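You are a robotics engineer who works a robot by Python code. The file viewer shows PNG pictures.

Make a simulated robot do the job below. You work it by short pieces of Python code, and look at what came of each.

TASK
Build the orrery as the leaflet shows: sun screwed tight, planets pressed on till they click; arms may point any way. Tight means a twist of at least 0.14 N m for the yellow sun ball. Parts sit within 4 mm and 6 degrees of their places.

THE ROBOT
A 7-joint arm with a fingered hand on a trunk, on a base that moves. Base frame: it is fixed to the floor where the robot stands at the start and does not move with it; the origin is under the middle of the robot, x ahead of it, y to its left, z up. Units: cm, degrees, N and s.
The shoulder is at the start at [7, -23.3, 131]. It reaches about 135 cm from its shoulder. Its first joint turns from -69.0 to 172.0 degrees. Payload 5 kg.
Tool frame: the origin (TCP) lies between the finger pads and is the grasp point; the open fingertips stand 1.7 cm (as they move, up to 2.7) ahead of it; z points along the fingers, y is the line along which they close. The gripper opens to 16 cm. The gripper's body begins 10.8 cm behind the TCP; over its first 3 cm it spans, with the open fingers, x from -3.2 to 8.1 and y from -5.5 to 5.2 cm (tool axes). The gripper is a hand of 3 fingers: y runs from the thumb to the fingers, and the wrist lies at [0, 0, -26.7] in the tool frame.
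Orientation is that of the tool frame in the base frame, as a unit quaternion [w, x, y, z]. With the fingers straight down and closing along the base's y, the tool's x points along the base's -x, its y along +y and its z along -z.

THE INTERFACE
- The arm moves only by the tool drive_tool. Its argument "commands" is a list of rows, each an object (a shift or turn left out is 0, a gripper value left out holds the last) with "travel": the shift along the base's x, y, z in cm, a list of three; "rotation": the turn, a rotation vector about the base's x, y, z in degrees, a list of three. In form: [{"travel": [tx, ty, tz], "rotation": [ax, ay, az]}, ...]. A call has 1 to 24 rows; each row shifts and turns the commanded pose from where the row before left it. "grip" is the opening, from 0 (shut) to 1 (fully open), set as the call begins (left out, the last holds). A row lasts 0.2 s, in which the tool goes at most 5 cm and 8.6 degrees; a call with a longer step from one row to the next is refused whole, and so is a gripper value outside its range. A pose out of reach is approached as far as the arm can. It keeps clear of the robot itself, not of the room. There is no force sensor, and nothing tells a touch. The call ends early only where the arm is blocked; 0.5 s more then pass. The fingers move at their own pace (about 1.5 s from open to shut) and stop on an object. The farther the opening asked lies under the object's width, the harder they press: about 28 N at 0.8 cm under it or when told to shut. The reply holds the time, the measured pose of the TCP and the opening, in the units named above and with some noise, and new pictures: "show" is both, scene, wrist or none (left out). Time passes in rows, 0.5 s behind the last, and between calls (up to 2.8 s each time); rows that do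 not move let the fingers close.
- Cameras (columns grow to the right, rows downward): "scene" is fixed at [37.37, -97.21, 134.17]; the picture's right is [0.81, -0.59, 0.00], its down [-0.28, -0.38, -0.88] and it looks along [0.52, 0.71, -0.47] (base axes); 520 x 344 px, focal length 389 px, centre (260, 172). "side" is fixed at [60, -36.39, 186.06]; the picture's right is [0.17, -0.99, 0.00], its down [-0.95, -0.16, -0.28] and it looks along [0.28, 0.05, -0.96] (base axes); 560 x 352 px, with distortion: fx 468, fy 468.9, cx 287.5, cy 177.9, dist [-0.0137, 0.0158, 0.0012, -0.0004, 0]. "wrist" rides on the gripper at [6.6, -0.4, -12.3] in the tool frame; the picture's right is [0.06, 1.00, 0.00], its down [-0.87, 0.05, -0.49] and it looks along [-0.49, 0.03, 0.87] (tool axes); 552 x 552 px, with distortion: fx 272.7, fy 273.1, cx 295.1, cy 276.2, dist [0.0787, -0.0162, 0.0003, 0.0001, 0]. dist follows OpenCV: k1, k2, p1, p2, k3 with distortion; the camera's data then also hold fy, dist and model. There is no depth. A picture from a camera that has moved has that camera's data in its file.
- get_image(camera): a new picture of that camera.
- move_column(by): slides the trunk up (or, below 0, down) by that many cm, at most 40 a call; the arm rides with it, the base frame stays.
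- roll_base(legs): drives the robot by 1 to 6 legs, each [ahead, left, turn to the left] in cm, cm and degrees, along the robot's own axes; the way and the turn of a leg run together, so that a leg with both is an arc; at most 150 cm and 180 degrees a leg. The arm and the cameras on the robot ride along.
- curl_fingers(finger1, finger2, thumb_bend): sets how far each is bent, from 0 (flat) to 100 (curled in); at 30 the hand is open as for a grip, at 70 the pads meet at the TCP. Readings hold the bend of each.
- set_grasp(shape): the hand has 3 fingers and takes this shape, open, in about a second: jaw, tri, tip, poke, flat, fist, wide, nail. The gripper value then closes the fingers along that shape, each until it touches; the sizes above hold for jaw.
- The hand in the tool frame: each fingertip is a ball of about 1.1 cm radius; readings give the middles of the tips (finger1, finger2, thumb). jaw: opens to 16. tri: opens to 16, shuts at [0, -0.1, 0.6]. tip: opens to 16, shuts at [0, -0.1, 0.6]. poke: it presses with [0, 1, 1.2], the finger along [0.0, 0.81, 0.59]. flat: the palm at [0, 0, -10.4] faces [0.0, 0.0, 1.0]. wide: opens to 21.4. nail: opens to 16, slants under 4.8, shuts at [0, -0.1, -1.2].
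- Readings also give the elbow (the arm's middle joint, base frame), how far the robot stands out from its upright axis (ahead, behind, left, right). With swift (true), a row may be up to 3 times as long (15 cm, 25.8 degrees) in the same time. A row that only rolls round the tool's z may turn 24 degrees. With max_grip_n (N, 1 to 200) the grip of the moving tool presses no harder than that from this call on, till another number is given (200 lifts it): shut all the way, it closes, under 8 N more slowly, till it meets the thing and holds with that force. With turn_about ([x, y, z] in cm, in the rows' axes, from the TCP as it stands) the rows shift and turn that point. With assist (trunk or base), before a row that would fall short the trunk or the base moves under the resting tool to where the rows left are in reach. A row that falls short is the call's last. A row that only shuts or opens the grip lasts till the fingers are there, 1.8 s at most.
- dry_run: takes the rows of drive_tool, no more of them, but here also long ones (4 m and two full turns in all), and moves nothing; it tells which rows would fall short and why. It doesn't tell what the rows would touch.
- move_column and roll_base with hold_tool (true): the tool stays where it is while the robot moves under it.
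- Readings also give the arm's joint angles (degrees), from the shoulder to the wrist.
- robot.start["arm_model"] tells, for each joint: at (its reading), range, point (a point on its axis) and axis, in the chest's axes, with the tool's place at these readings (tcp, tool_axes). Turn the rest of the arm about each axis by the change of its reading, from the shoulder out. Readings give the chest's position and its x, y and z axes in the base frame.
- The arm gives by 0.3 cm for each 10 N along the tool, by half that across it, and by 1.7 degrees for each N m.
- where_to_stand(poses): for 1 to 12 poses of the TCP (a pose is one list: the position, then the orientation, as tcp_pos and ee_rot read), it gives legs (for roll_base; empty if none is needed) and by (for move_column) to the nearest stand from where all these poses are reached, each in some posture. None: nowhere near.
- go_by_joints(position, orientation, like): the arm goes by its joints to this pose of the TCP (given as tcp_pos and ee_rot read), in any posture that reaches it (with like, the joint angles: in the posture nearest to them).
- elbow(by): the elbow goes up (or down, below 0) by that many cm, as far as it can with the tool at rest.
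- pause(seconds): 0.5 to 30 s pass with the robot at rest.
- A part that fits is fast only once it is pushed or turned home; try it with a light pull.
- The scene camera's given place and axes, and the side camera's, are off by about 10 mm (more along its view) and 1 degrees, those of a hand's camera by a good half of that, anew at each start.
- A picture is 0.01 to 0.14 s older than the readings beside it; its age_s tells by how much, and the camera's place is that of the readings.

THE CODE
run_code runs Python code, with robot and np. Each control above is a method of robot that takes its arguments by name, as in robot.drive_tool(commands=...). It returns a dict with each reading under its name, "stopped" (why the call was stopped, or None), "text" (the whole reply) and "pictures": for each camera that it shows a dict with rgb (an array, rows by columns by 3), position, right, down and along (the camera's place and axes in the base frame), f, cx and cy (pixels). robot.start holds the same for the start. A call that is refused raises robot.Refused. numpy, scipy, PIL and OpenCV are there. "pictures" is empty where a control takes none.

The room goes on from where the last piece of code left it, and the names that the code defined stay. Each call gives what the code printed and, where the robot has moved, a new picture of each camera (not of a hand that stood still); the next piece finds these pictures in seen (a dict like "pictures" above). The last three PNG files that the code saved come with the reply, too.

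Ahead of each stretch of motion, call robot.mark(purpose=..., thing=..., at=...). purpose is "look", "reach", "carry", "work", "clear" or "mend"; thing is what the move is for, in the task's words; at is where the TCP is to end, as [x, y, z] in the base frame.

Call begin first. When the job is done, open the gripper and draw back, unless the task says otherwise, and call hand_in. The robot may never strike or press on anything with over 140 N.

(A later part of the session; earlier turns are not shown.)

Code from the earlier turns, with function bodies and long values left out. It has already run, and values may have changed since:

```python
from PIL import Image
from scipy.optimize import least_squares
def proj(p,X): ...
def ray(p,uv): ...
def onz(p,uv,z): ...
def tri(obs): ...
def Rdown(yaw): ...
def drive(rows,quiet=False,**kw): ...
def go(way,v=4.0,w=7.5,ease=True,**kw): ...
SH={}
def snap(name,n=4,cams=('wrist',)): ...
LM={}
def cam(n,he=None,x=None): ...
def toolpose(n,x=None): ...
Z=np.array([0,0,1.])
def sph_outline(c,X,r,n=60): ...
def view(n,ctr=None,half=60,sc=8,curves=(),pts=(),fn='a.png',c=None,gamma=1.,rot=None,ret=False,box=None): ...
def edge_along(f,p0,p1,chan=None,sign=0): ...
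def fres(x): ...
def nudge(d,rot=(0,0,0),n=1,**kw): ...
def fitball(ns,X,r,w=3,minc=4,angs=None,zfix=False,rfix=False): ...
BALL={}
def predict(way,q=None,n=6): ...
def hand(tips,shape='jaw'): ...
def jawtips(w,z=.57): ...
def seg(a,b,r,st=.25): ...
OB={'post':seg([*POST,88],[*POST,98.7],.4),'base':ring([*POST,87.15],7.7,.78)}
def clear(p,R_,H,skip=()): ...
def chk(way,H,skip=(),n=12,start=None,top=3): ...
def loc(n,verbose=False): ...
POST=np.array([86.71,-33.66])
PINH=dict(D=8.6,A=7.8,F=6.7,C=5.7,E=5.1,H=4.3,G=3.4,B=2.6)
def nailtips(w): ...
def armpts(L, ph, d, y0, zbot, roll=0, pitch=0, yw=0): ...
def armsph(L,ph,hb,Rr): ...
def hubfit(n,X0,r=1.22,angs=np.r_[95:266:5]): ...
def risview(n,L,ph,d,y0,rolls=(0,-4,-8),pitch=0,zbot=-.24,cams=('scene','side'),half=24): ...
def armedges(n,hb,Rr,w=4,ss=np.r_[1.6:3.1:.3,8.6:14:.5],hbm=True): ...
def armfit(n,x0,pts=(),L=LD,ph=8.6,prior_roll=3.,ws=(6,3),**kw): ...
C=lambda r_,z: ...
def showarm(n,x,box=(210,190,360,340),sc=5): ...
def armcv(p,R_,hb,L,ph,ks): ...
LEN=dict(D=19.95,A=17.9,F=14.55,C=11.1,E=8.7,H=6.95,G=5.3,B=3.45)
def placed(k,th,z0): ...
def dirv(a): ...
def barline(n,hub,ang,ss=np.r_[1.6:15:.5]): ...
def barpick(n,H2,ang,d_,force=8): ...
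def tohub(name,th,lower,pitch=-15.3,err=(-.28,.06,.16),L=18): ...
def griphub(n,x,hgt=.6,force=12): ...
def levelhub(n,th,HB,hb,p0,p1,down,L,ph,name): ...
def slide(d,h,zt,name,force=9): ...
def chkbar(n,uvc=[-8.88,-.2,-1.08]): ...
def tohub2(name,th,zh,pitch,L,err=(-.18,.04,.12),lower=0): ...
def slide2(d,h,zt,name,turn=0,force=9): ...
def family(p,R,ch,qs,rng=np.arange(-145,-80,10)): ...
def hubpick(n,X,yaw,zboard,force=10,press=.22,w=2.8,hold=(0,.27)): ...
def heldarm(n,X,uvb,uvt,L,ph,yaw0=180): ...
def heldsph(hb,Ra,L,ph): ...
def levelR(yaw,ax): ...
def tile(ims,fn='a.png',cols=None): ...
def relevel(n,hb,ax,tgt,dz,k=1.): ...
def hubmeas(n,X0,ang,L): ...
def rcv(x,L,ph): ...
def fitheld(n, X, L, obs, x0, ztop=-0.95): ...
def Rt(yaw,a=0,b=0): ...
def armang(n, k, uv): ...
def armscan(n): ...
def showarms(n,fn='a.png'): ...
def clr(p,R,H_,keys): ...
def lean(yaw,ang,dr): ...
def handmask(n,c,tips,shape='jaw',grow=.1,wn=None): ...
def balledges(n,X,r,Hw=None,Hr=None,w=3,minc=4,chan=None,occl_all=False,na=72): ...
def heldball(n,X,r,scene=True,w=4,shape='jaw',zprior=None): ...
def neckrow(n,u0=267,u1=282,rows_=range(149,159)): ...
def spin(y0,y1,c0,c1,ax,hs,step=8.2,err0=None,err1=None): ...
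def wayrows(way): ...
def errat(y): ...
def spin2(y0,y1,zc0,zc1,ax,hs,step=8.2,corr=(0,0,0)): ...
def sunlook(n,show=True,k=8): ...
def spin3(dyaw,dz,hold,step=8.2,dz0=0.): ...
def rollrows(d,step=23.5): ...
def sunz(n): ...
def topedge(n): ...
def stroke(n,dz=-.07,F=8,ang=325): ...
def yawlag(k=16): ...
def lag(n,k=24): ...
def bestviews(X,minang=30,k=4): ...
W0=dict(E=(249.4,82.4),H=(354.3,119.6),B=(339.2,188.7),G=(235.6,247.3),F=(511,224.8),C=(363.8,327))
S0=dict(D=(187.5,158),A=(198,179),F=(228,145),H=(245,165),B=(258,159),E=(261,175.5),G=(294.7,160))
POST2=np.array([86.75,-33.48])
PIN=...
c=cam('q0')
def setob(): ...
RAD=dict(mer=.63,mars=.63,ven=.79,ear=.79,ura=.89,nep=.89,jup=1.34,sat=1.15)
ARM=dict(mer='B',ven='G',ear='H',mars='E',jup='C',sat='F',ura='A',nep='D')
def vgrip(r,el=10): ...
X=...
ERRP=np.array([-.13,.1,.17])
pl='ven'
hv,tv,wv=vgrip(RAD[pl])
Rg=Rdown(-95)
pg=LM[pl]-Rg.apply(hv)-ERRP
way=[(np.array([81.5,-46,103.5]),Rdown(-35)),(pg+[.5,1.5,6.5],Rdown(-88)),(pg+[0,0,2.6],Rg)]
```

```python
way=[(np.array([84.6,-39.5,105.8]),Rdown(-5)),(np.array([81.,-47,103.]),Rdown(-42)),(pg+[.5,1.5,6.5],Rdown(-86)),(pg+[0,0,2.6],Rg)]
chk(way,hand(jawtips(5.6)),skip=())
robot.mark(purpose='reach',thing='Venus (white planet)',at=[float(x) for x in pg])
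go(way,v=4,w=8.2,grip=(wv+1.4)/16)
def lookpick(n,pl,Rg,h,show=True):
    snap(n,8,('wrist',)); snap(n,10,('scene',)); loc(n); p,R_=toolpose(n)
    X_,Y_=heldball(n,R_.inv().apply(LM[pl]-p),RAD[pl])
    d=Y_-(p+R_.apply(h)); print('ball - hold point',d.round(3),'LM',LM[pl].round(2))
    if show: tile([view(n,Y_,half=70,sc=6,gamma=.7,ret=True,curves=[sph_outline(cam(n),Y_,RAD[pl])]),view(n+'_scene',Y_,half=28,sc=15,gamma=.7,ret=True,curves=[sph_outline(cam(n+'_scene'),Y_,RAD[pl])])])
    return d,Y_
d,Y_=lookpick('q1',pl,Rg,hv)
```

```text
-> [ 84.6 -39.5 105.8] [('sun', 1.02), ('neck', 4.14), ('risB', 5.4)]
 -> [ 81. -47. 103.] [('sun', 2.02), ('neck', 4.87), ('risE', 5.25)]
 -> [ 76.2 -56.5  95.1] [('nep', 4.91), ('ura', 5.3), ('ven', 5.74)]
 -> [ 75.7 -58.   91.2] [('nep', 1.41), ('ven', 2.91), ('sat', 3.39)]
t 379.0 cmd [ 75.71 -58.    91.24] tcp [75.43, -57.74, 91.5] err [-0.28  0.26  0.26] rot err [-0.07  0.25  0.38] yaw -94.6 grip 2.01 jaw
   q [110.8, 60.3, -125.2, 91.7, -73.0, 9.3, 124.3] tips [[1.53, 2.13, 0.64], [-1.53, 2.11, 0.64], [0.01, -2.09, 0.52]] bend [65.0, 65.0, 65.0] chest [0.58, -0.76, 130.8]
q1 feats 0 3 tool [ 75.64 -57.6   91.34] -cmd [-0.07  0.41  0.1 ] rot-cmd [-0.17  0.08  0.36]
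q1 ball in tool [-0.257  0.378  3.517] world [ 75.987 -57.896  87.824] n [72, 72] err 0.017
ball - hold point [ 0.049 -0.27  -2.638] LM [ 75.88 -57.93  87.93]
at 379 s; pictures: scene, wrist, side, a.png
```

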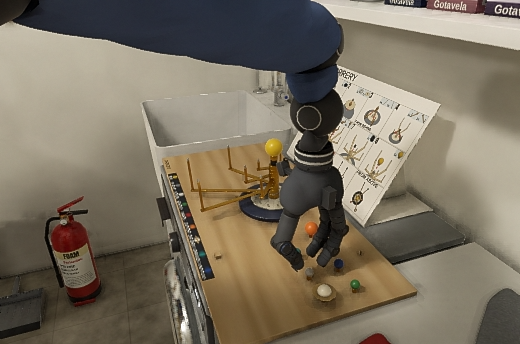

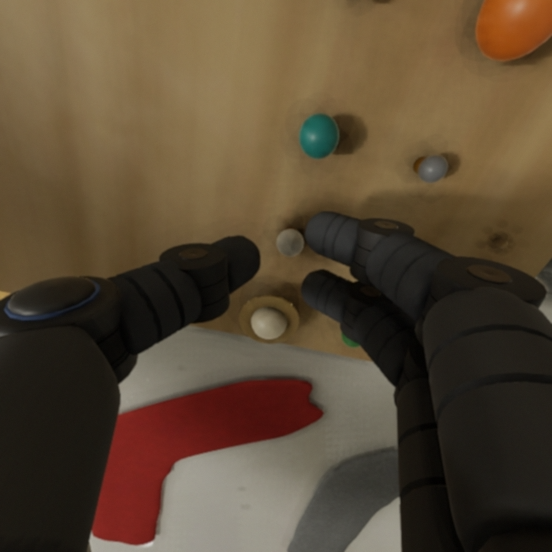

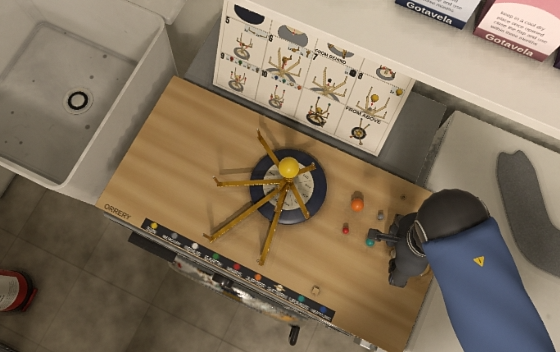

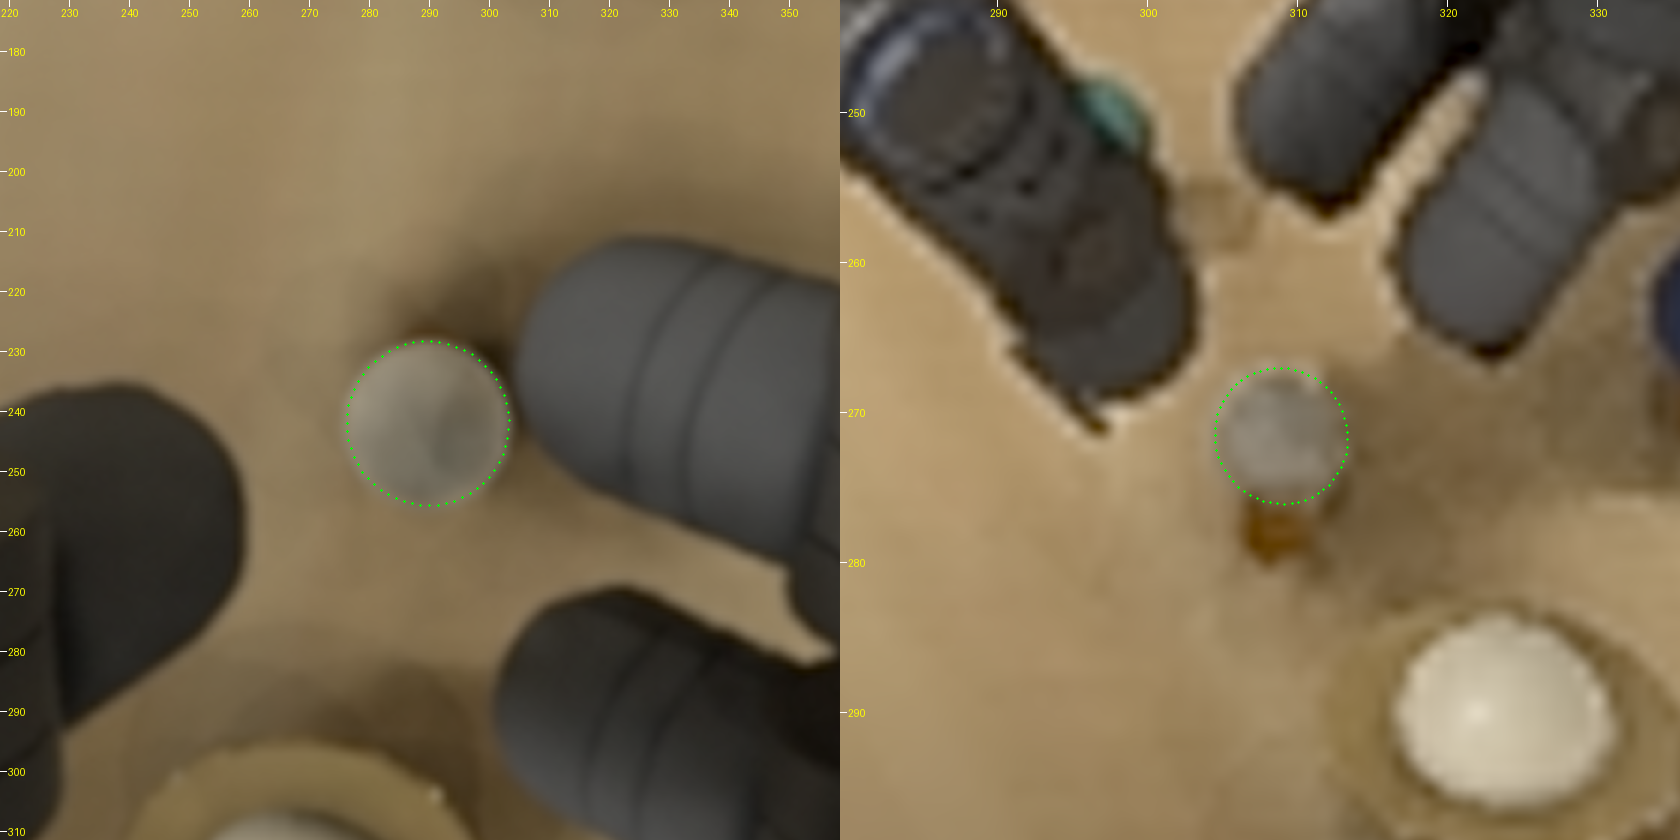

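```python
snap('q1',24,('scene','side'))
nudge([d[0],d[1],d[2]+.02],n=3)
d,Y_=lookpick('q2',pl,Rg,hv)
view('q1_side',box=(190,115,340,280),sc=9,gamma=.8,fn='b.png')
```

```text
t 379.9 cmd [ 75.76 -58.28  88.62] tcp [75.78, -57.86, 88.71] err [0.02 0.42 0.09] rot err [-0.07  0.25  0.54] yaw -94.5 grip 2.01 jaw
   q [108.4, 60.2, -125.0, 90.8, -71.1, 8.4, 123.7] tips [[1.53, 2.13, 0.64], [-1.53, 2.11, 0.64], [0.01, -2.09, 0.52]] bend [65.0, 65.0, 65.0] chest [0.57, -0.76, 130.8]
q2 feats 0 4 tool [ 75.65 -57.96  88.73] -cmd [-0.1   0.32  0.12] rot-cmd [-0.1   0.14  0.56]
q2 ball in tool [0.078 0.246 0.764] world [ 75.9   -57.9    87.968] n [72, 59] err 0.017
ball - hold point [-0.052  0.083  0.114] LM [ 75.89 -57.93  87.93]
at 380 s; pictures: scene, wrist, side, a.png, b.png
```

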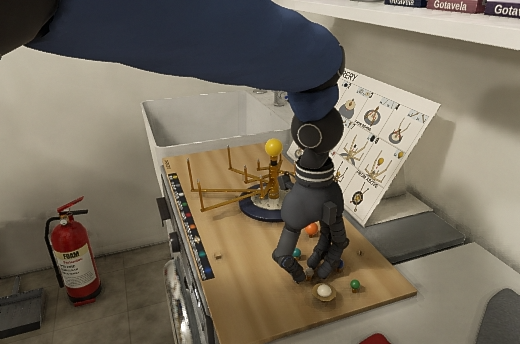

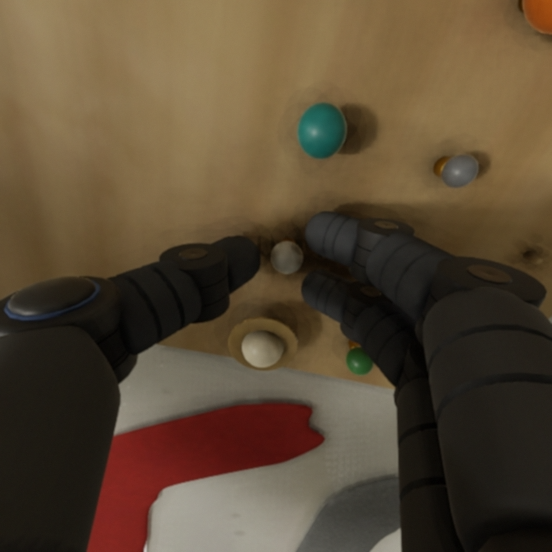

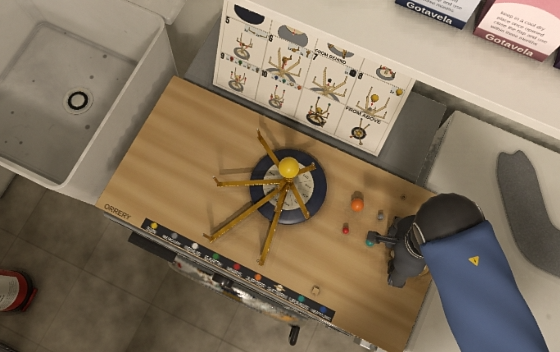

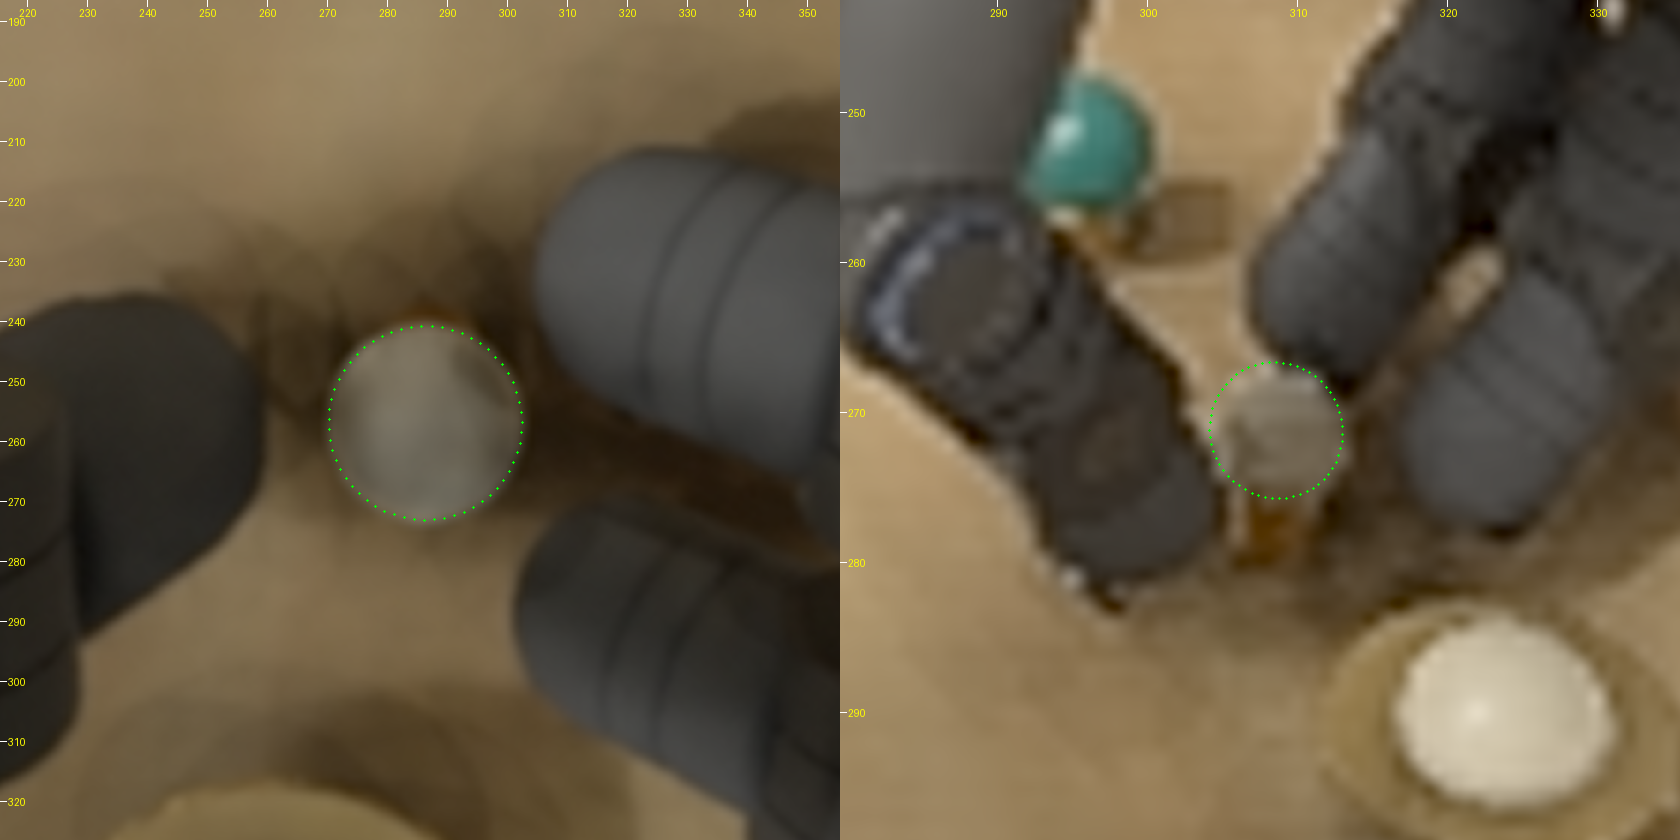

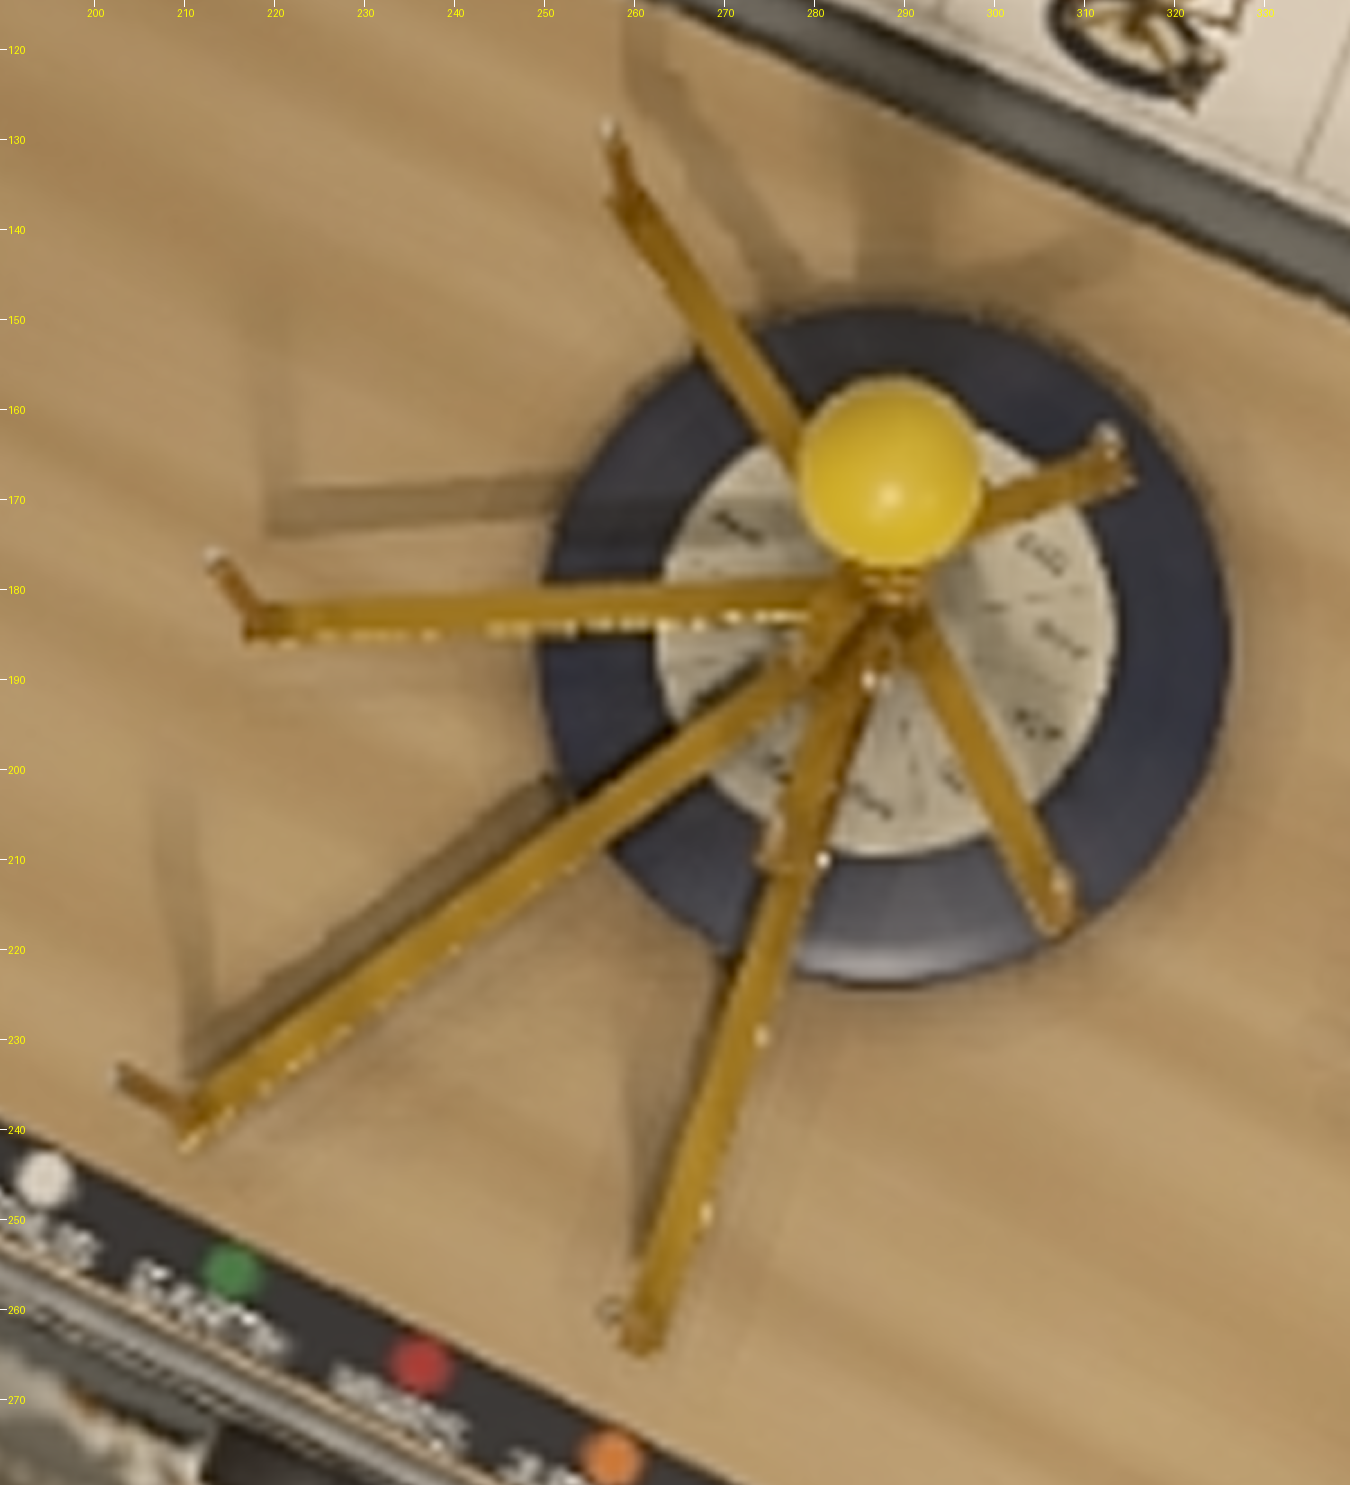

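```python
drive([{'travel':[0,0,0]}]*4,grip=.25/16,max_grip_n=3)
def lookheld(n,pl,h,show=True):
    snap(n,8,('wrist',)); snap(n,12,('scene',)); loc(n)
    X_,Y_=heldball(n,h,RAD[pl],w=3.5)
    if show: tile([view(n,Y_,half=50,sc=8.5,gamma=.6,ret=True,curves=[sph_outline(cam(n),Y_,RAD[pl])]),view(n+'_scene',Y_,half=20,sc=21,gamma=.7,ret=True,curves=[sph_outline(cam(n+'_scene'),Y_,RAD[pl])])])
    return X_,Y_
BALL.pop('ven',None)
X_,Y_=lookheld('q3',pl,np.array([.05,.28,.78]))
```

```text
t 381.5 cmd [ 75.76 -58.28  88.62] tcp [75.74, -57.86, 88.74] err [-0.02  0.42  0.12] rot err [-0.08  0.08  0.54] yaw -94.5 grip 0.12 jaw
   q [108.4, 60.2, -125.0, 90.8, -71.1, 8.4, 123.8] tips [[1.47, 1.28, 0.72], [-1.4, 1.19, 0.58], [0.0, -1.31, 0.5]] bend [69.0, 70.0, 70.0] chest [0.54, -0.74, 130.8]
q3 feats 0 2 tool [ 75.67 -57.96  88.71] -cmd [-0.09  0.32  0.1 ] rot-cmd [-0.12  0.09  0.47]
q3 ball in tool [0.113 0.442 0.757] world [ 76.116 -57.882  87.957] n [12, 24] err 0.008
at 382 s; pictures: scene, wrist, side, a.png
```

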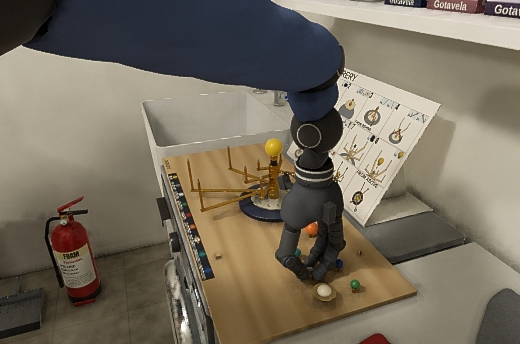

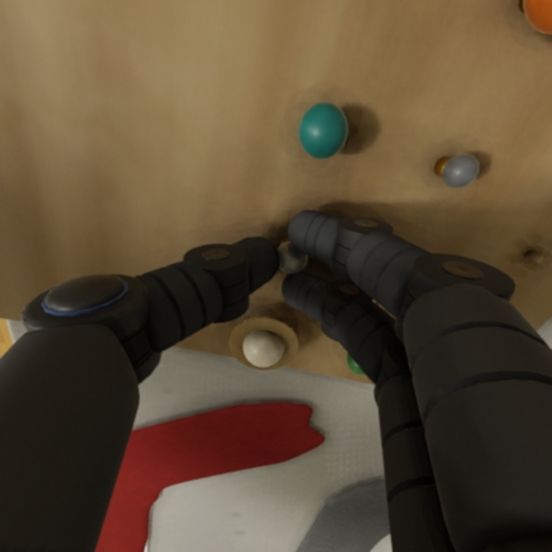

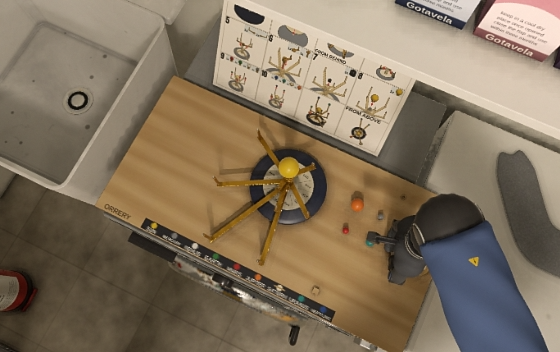

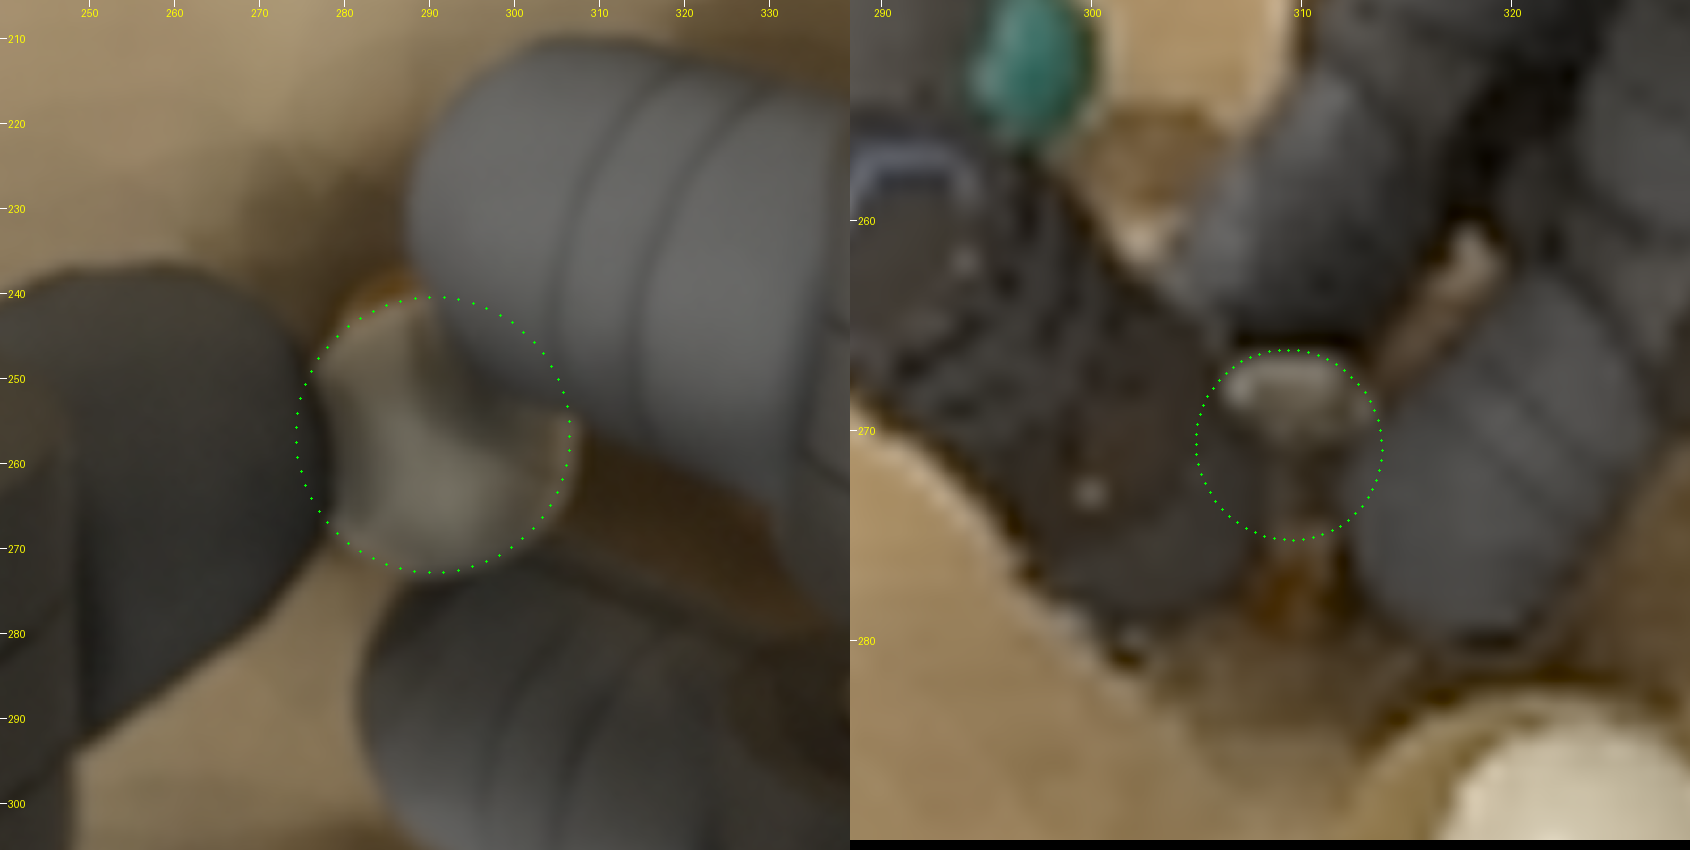

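```python
OB.pop('ven',None)
robot.mark(purpose='carry',thing='Venus (white planet)',at=[float(x) for x in PIN['G']+[0,0,2]])
drive([{'travel':[0,0,.4]},{'travel':[0,0,.8]},{'travel':[0,0,1.2]},{'travel':[0,0,1.0]}])
X_,Y_=lookheld('q4',pl,X_)
```

```text
t 382.8 cmd [ 75.76 -58.28  92.02] tcp [75.51, -58.15, 92.09] err [-0.25  0.13  0.07] rot err [-0.08  0.08  0.54] yaw -94.5 grip 0.09 jaw
   q [110.5, 60.7, -123.8, 91.3, -74.2, 9.1, 123.4] tips [[1.47, 1.28, 0.72], [-1.45, 0.96, 0.59], [0.0, -1.31, 0.5]] bend [69.0, 70.0, 70.0] chest [0.54, -0.75, 130.8]
q4 feats 0 1 tool [ 75.61 -58.01  92.15] -cmd [-0.14  0.27  0.13] rot-cmd [-0.07  0.09  0.53]
q4 ball in tool [0.03  0.516 0.929] world [ 76.129 -58.018  91.218] n [12, 19] err 0.012
at 383 s; pictures: scene, wrist, side, a.png
```

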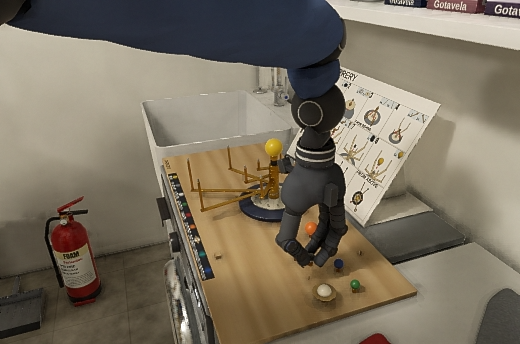

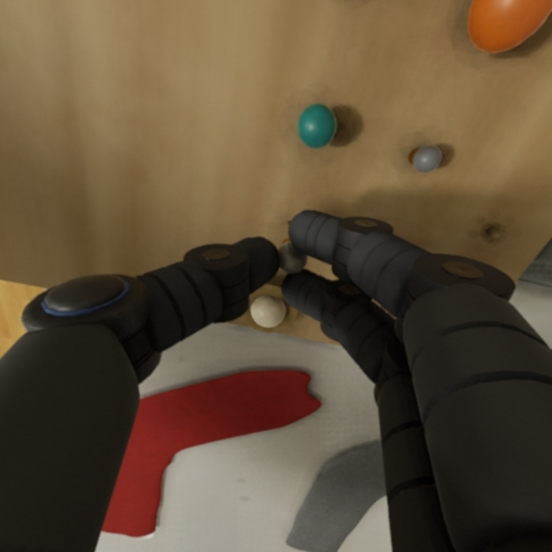

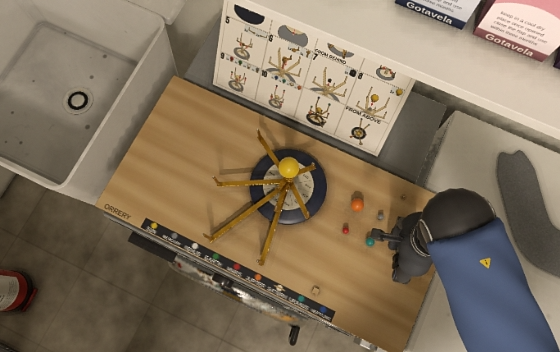

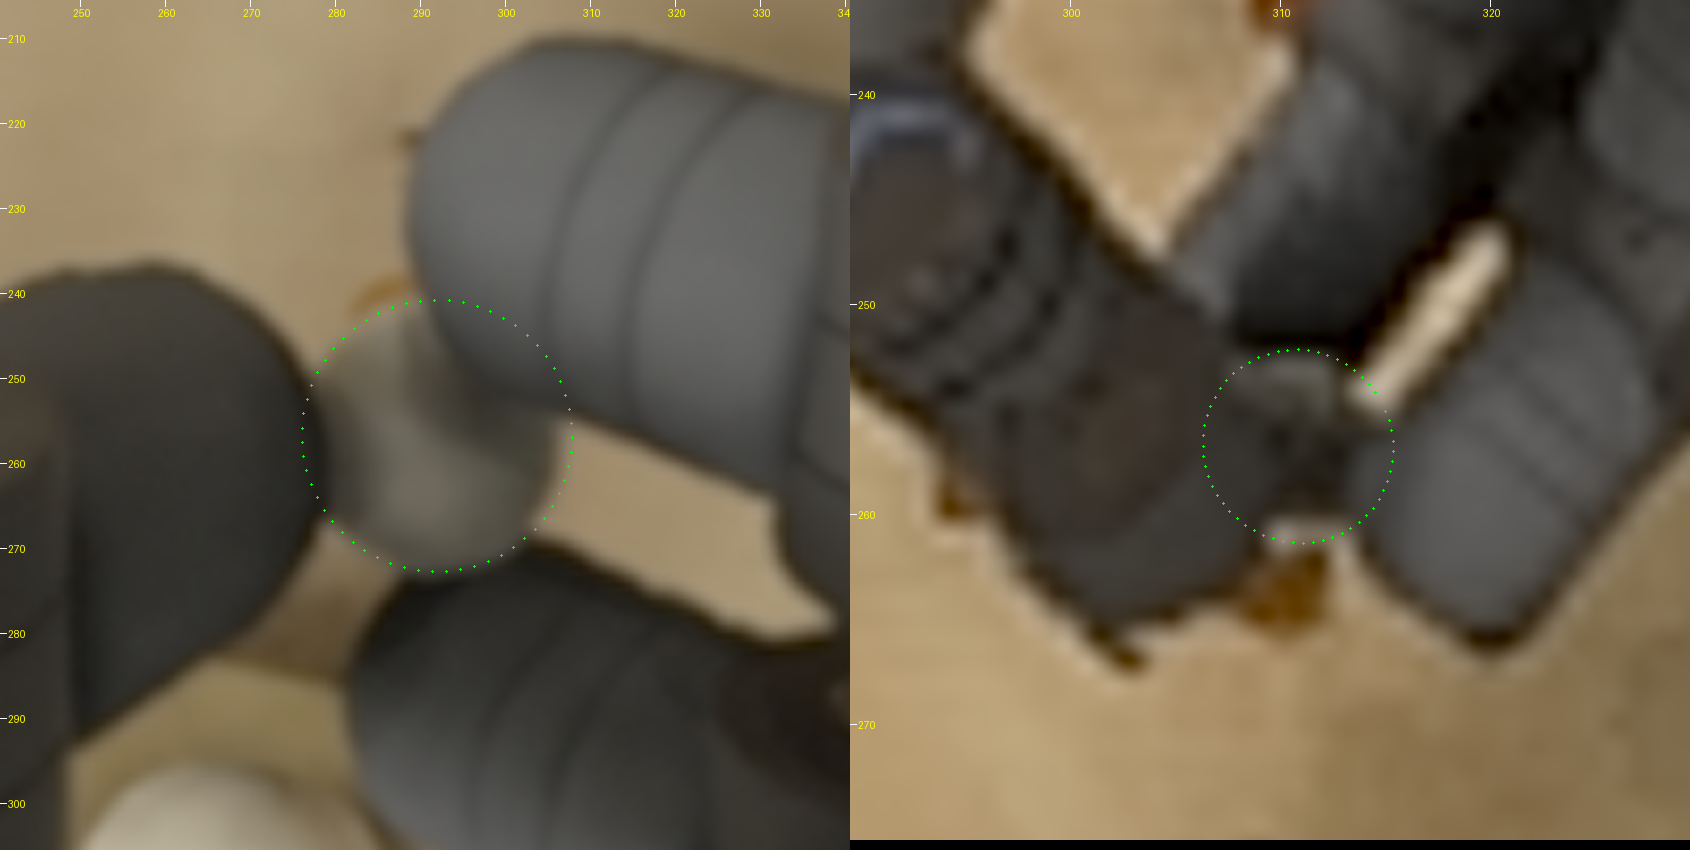

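```python
def sockcurve(c,Y,a,L,rs,n=40):
    a=np.array(a)/np.linalg.norm(a); e1=np.cross(a,[1,0,0]); e1/=np.linalg.norm(e1); e2=np.cross(a,e1); t=np.linspace(0,2*np.pi,n,endpoint=False)
    return Y+a*L+rs*(np.cos(t)[:,None]*e1+np.sin(t)[:,None]*e2)
# calibrate on standing planets
ims=[]
for n,k in (('q2','mer'),('q1_scene','ven'),('q2','ura')):
    c=cam(n); Y,r_,e=fitball([n] if '_' in n else [n,'q1','q0'],LM[k],RAD[k],w=3,rfix='_' in n,zfix='_' in n); print(k,Y.round(2),round(r_,3))
    ims.append(view(n,Y-[0,0,.6],half=30 if '_' not in n else 12,sc=10 if '_' not in n else 25,gamma=.7,ret=True,curves=[sph_outline(c,Y,RAD[k]),sockcurve(c,Y,-Z,RAD[k]+.84,.39)]))
tile(ims)
snap('q4',30,('wrist','scene'))
tile([view('q4',(290,255),half=25,sc=18,gamma=.55,ret=True),view('q4_scene',(310,260),half=10,sc=45,gamma=.6,ret=True)],'b.png')
```

```text
mer [ 83.22 -54.23  87.72] 0.634
ven [ 75.82 -58.06  87.93] 0.79
ura [ 77.45 -52.57  87.95] 0.918
at 383 s; pictures: a.png, b.png
```

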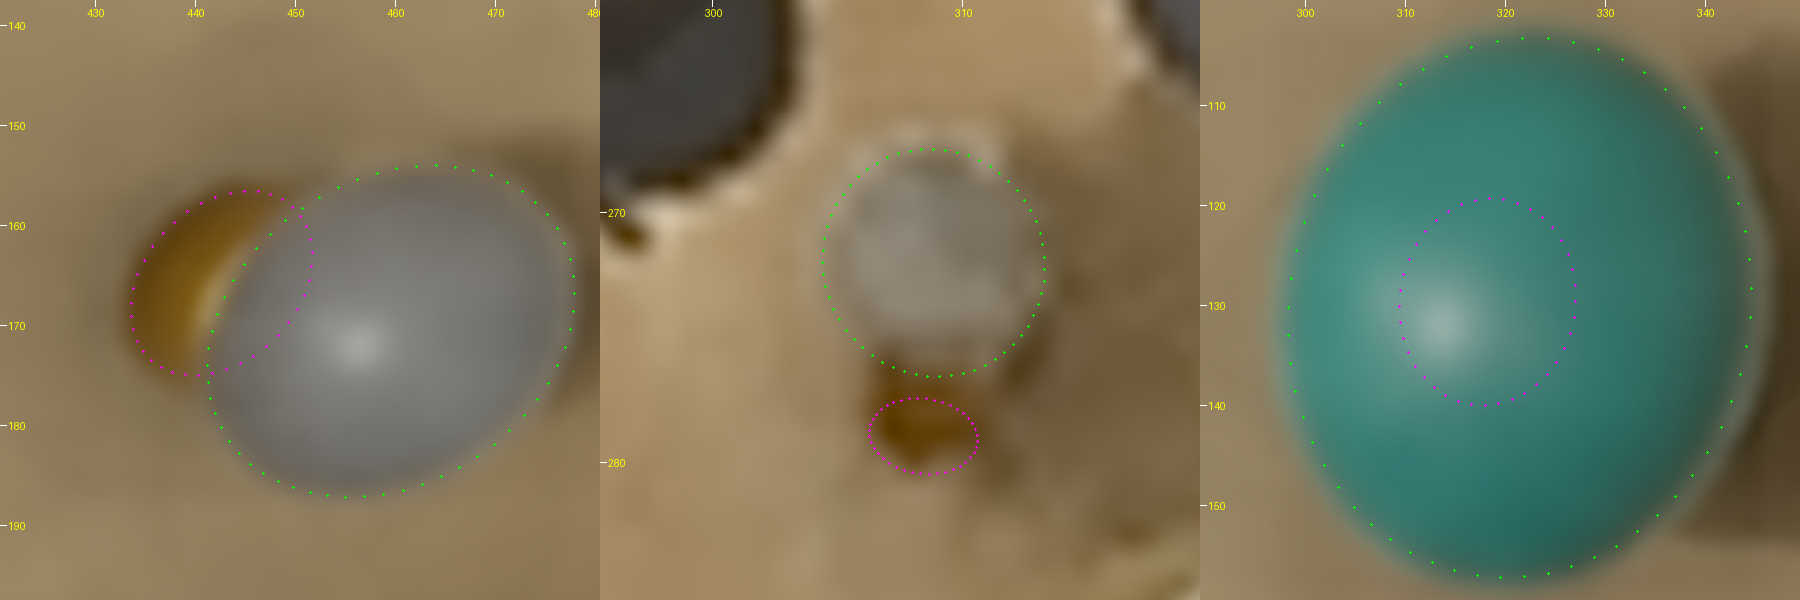

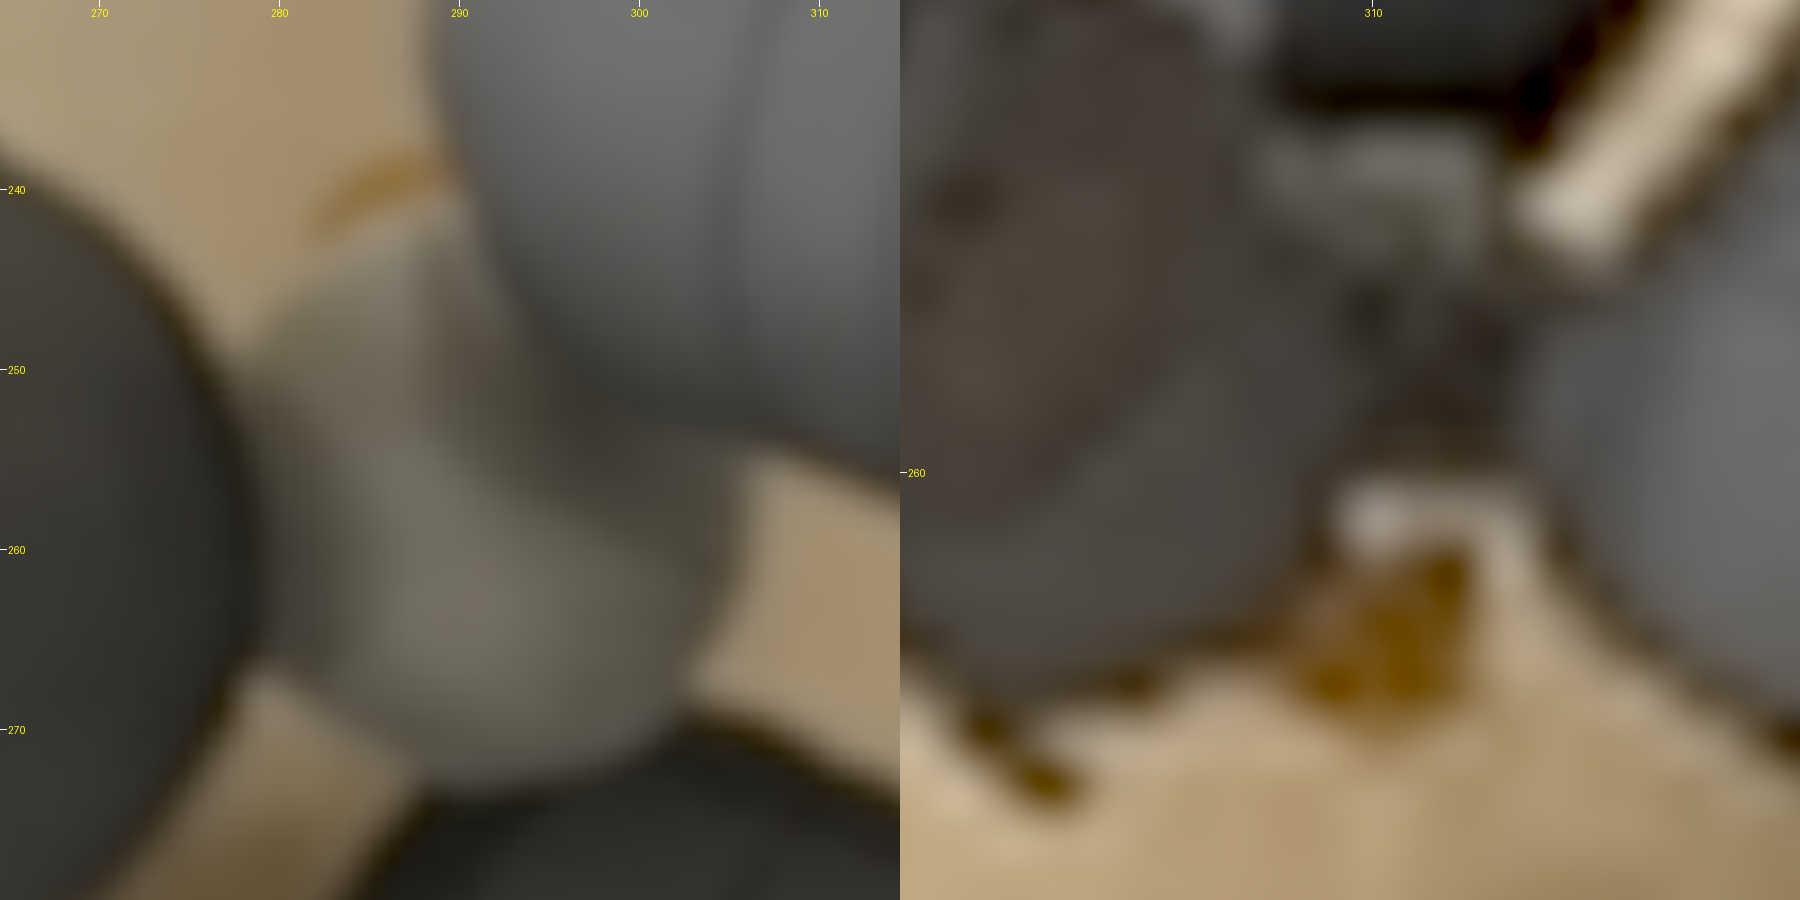

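```python
def arcedges(n,curve,ctr,arcs,w=2.,chan=None,minc=1.5):
    c=cam(n); O=proj(c,curve); m=proj(c,ctr)[0]; P_=[]
    for q in O:
        d=(q-m)/np.linalg.norm(q-m); an=np.degrees(np.arctan2(d[1],d[0]))%360
        if not any((an-a0)%360<=(a1-a0)%360 for a0,a1 in arcs): continue
        e=edge_along(SH[n]['f32'],q-d*w,q+d*w,chan=chan)
        if e and e[1]>minc: P_.append(e[0])
    return np.array(P_)
def fitheld(n,X,r,barcs,sarcs,a=(0,0,1),zp=None,show=True,rs=.40,sp=.12):
    p,R_=toolpose(n); c=cam(n); X=np.array(X,float); a=np.array(a,float); L=r+.84; zp=X[2] if zp is None else zp; a0=a.copy()
    for w in (2.5,1.8,1.8):
        Y=p+R_.apply(X); Pb=arcedges(n,sph_outline(c,Y,r,121)[:-1],Y,barcs,w); D_=ray(c,Pb)
        o=least_squares(lambda x:np.r_[np.linalg.norm(np.cross(D_,p+R_.apply(x)-c['position']),axis=1)-r,(x[2]-zp)*.3],X,loss='soft_l1',f_scale=.015); X=o.x
    Y=p+R_.apply(X); eb=np.median(np.abs(o.fun)); Ps=np.zeros((0,2)); es=0
    if sarcs:
      for w in (2.2,1.6,1.6):
        A=R_.apply(a); Ps=arcedges(n,sockcurve(c,Y,A,L,rs,90),Y+A*L,sarcs,w,chan=[[.6],[.0],[-1.]] ,minc=.5)
        def f(x):
            A=R_.apply([x[0],x[1],np.sqrt(1-x@x)]); Cc=Y+A*L; D_=ray(c,Ps); t=((Cc-c['position'])@A)/(D_@A); Q=c['position']+D_*t[:,None]
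            return np.r_[np.linalg.norm(Q-Cc,axis=1)-rs,(x-a0[:2])*.02/sp]
        o=least_squares(f,a[:2],loss='soft_l1',f_scale=.015); a=np.r_[o.x,np.sqrt(1-o.x@o.x)]; es=np.median(np.abs(o.fun))
    print(n,'ball',X.round(3),'axis',a.round(3),'hole',(X+a*L).round(3),'n',len(Pb),len(Ps),'err',round(eb,3),round(es,3))
    if show:
        A=R_.apply(a); cs=cam(n+'_scene')
        tile([view(n,Y,half=28,sc=16,gamma=.55,ret=True,curves=[sph_outline(c,Y,r),sockcurve(c,Y,A,L,rs),Pb,Ps if len(Ps) else Pb]),view(n+'_scene',Y+A*.8,half=11,sc=40,gamma=.6,ret=True,curves=[sph_outline(cs,Y,r),sockcurve(cs,Y,A,L,rs)])])
    return X,a
BARC=[(-3,38),(58,98),(108,136),(218,262)]
for n in ('q2',): fitheld(n,[.078,.246,.764],.79,[(0,359)],[(235,305)],show=False,sp=1)
fitheld('q3',[.1,.44,.77],.79,BARC,[(205,270)],a=(0,-.1,1),show=False,sp=1)
Xv,av=fitheld('q4',[.1,.44,.77],.79,BARC,[(205,272)],a=(0,-.1,1),sp=1)
```

```text
q2 ball [0.19  0.247 0.531] axis [-0.007 -0.021  1.   ] hole [0.178 0.213 2.161] n 120 16 err 0.004 0.003
q3 ball [0.262 0.468 0.452] axis [-0.054 -0.136  0.989] hole [0.174 0.247 2.064] n 51 16 err 0.01 0.006
q4 ball [-0.136  0.487  1.223] axis [ 0.023 -0.114  0.993] hole [-0.098  0.302  2.842] n 51 16 err 0.018 0.002
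at 383 s; pictures: a.png
```

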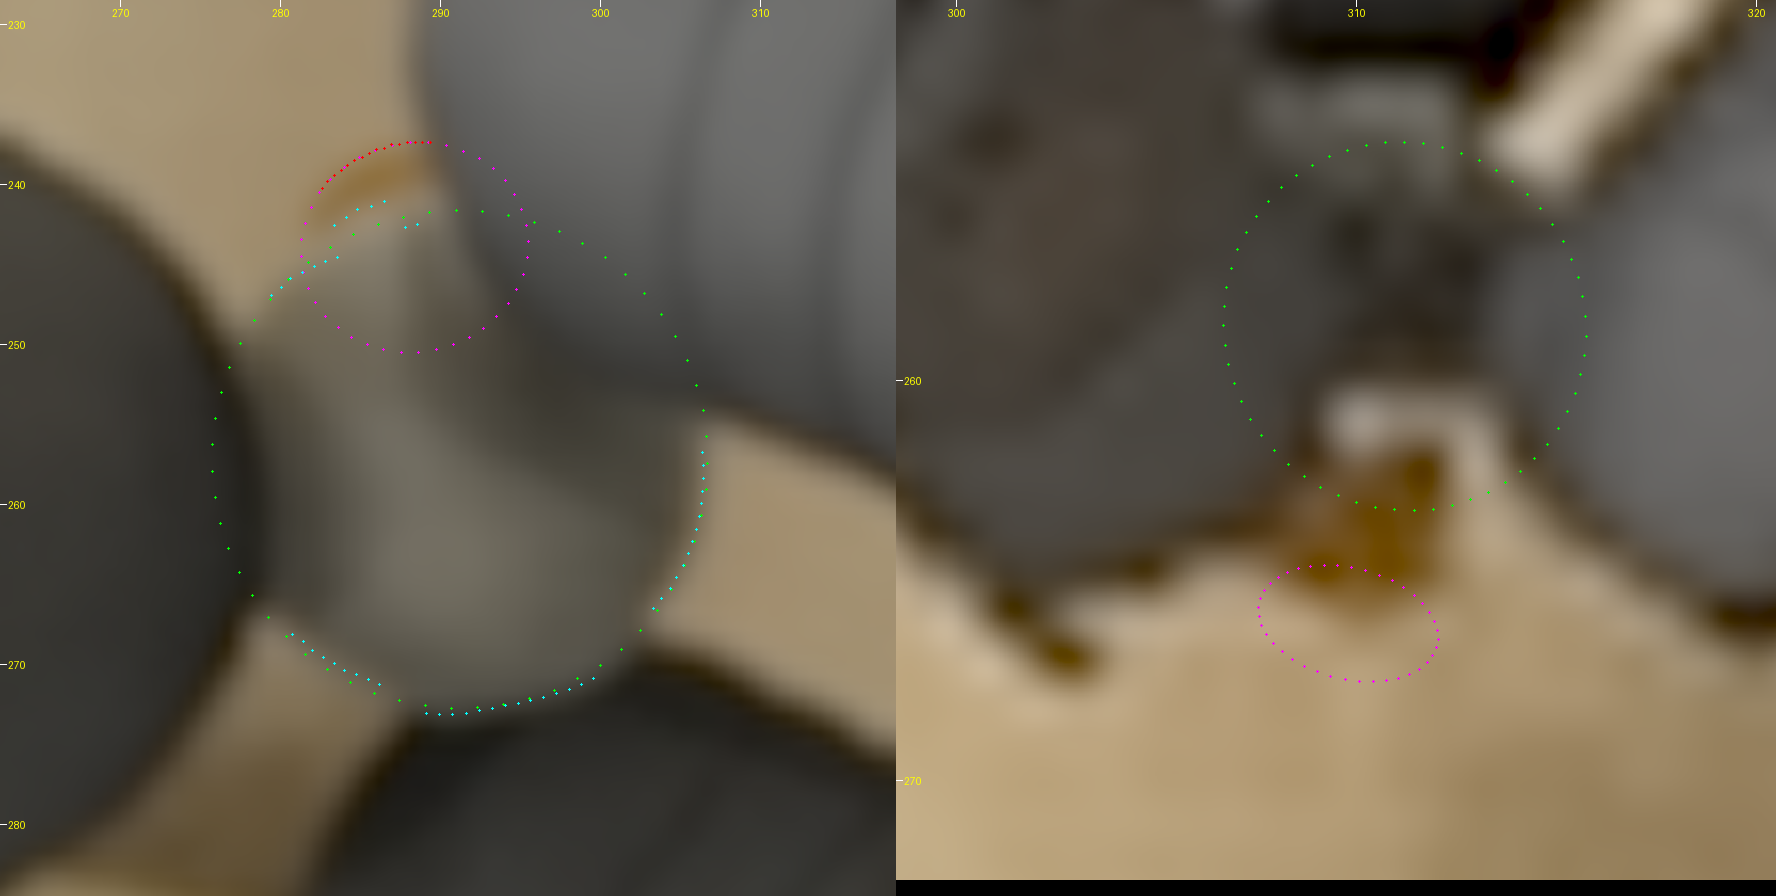

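```python
def fitheld(n,X,r,barcs,sarcs,a=(0,0,1),zp=None,show=True,rs=.40,sp=.5):
    p,R_=toolpose(n); c=cam(n); X=np.array(X,float); a=np.array(a,float); L=r+.84; zp=X[2] if zp is None else zp; a0=a.copy(); rr=r
    for w in (2.5,1.8,1.8):
        Y=p+R_.apply(X); Pb=arcedges(n,sph_outline(c,Y,rr,121)[:-1],Y,barcs,w); D_=ray(c,Pb)
        o=least_squares(lambda x:np.r_[np.linalg.norm(np.cross(D_,p+R_.apply([x[0],x[1],zp])-c['position']),axis=1)-x[2],(x[2]-r)*3],[X[0],X[1],rr],loss='soft_l1',f_scale=.015); X=np.array([*o.x[:2],zp]); rr=o.x[2]
    Y=p+R_.apply(X); eb=np.median(np.abs(o.fun)); Ps=np.zeros((0,2)); es=0
    if sarcs:
      for w in (2.2,1.6,1.6):
        A=R_.apply(a); Ps=arcedges(n,sockcurve(c,Y,A,L,rs,90),Y+A*L,sarcs,w,chan=[[.6],[.0],[-1.]] ,minc=.5)
        def f(x):
            A=R_.apply([x[0],x[1],np.sqrt(1-x@x)]); Cc=Y+A*L; D_=ray(c,Ps); t=((Cc-c['position'])@A)/(D_@A); Q=c['position']+D_*t[:,None]
            return np.r_[np.linalg.norm(Q-Cc,axis=1)-rs,(x-a0[:2])*.02/sp]
        if len(Ps)<4: break
        o=least_squares(f,a[:2],loss='soft_l1',f_scale=.015); a=np.r_[o.x,np.sqrt(1-o.x@o.x)]; es=np.median(np.abs(o.fun))
    print(n,'ball',X.round(3),'r',round(rr,3),'axis',a.round(3),'hole',(X+a*L).round(3),'n',len(Pb),len(Ps),'err',round(eb,3),round(es,3))
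    if show:
        A=R_.apply(a); cs=cam(n+'_scene')
        tile([view(n,Y,half=28,sc=16,gamma=.55,ret=True,curves=[sph_outline(c,Y,r),sockcurve(c,Y,A,L,rs),Pb,Ps if len(Ps) else Pb]),view(n+'_scene',Y+A*.8,half=11,sc=40,gamma=.6,ret=True,curves=[sph_outline(cs,Y,r),sockcurve(cs,Y,A,L,rs)])])
    return X,a
BARC=[(-3,38),(58,98),(108,136),(218,236)]
fitheld('q2',[.078,.246,.77],.79,[(0,359)],[(235,305)],show=False)
fitheld('q3',[.1,.44,.77],.79,BARC,[(205,270)],a=(0,-.1,1),show=False)
Xv,av=fitheld('q4',[.1,.44,.80],.79,BARC,[(205,272)],a=(0,-.1,1),show=False)
view('q1_side',(312,164),half=7,sc=50,fn='a.png'); a_=Image.open('a.png').copy(); tile([a_,view('q1_scene',(294,163),half=7,sc=50,ret=True),view('q0_scene',(294,163),half=7,sc=50,ret=True)])
X,e=tri([(cam('q0'),W0['G']),(cam('q0_scene'),(294.5,160.3)),(cam('q1_side'),(312.3,162.6))]); print(X,e)
```

```text
q2 ball [0.076 0.245 0.77 ] r 0.806 axis [ 0.007 -0.021  1.   ] hole [0.087 0.21  2.4  ] n 120 16 err 0.004 0.003
q3 ball [0.118 0.468 0.77 ] r 0.816 axis [-0.044 -0.145  0.988] hole [0.046 0.232 2.381] n 43 16 err 0.011 0.007
q4 ball [0.058 0.487 0.8  ] r 0.756 axis [-0.005 -0.131  0.991] hole [0.049 0.274 2.416] n 43 15 err 0.011 0.002
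[ 89.203 -37.918  98.587] [0.6, 0.1, 0.3]
at 383 s; pictures: a.png
```

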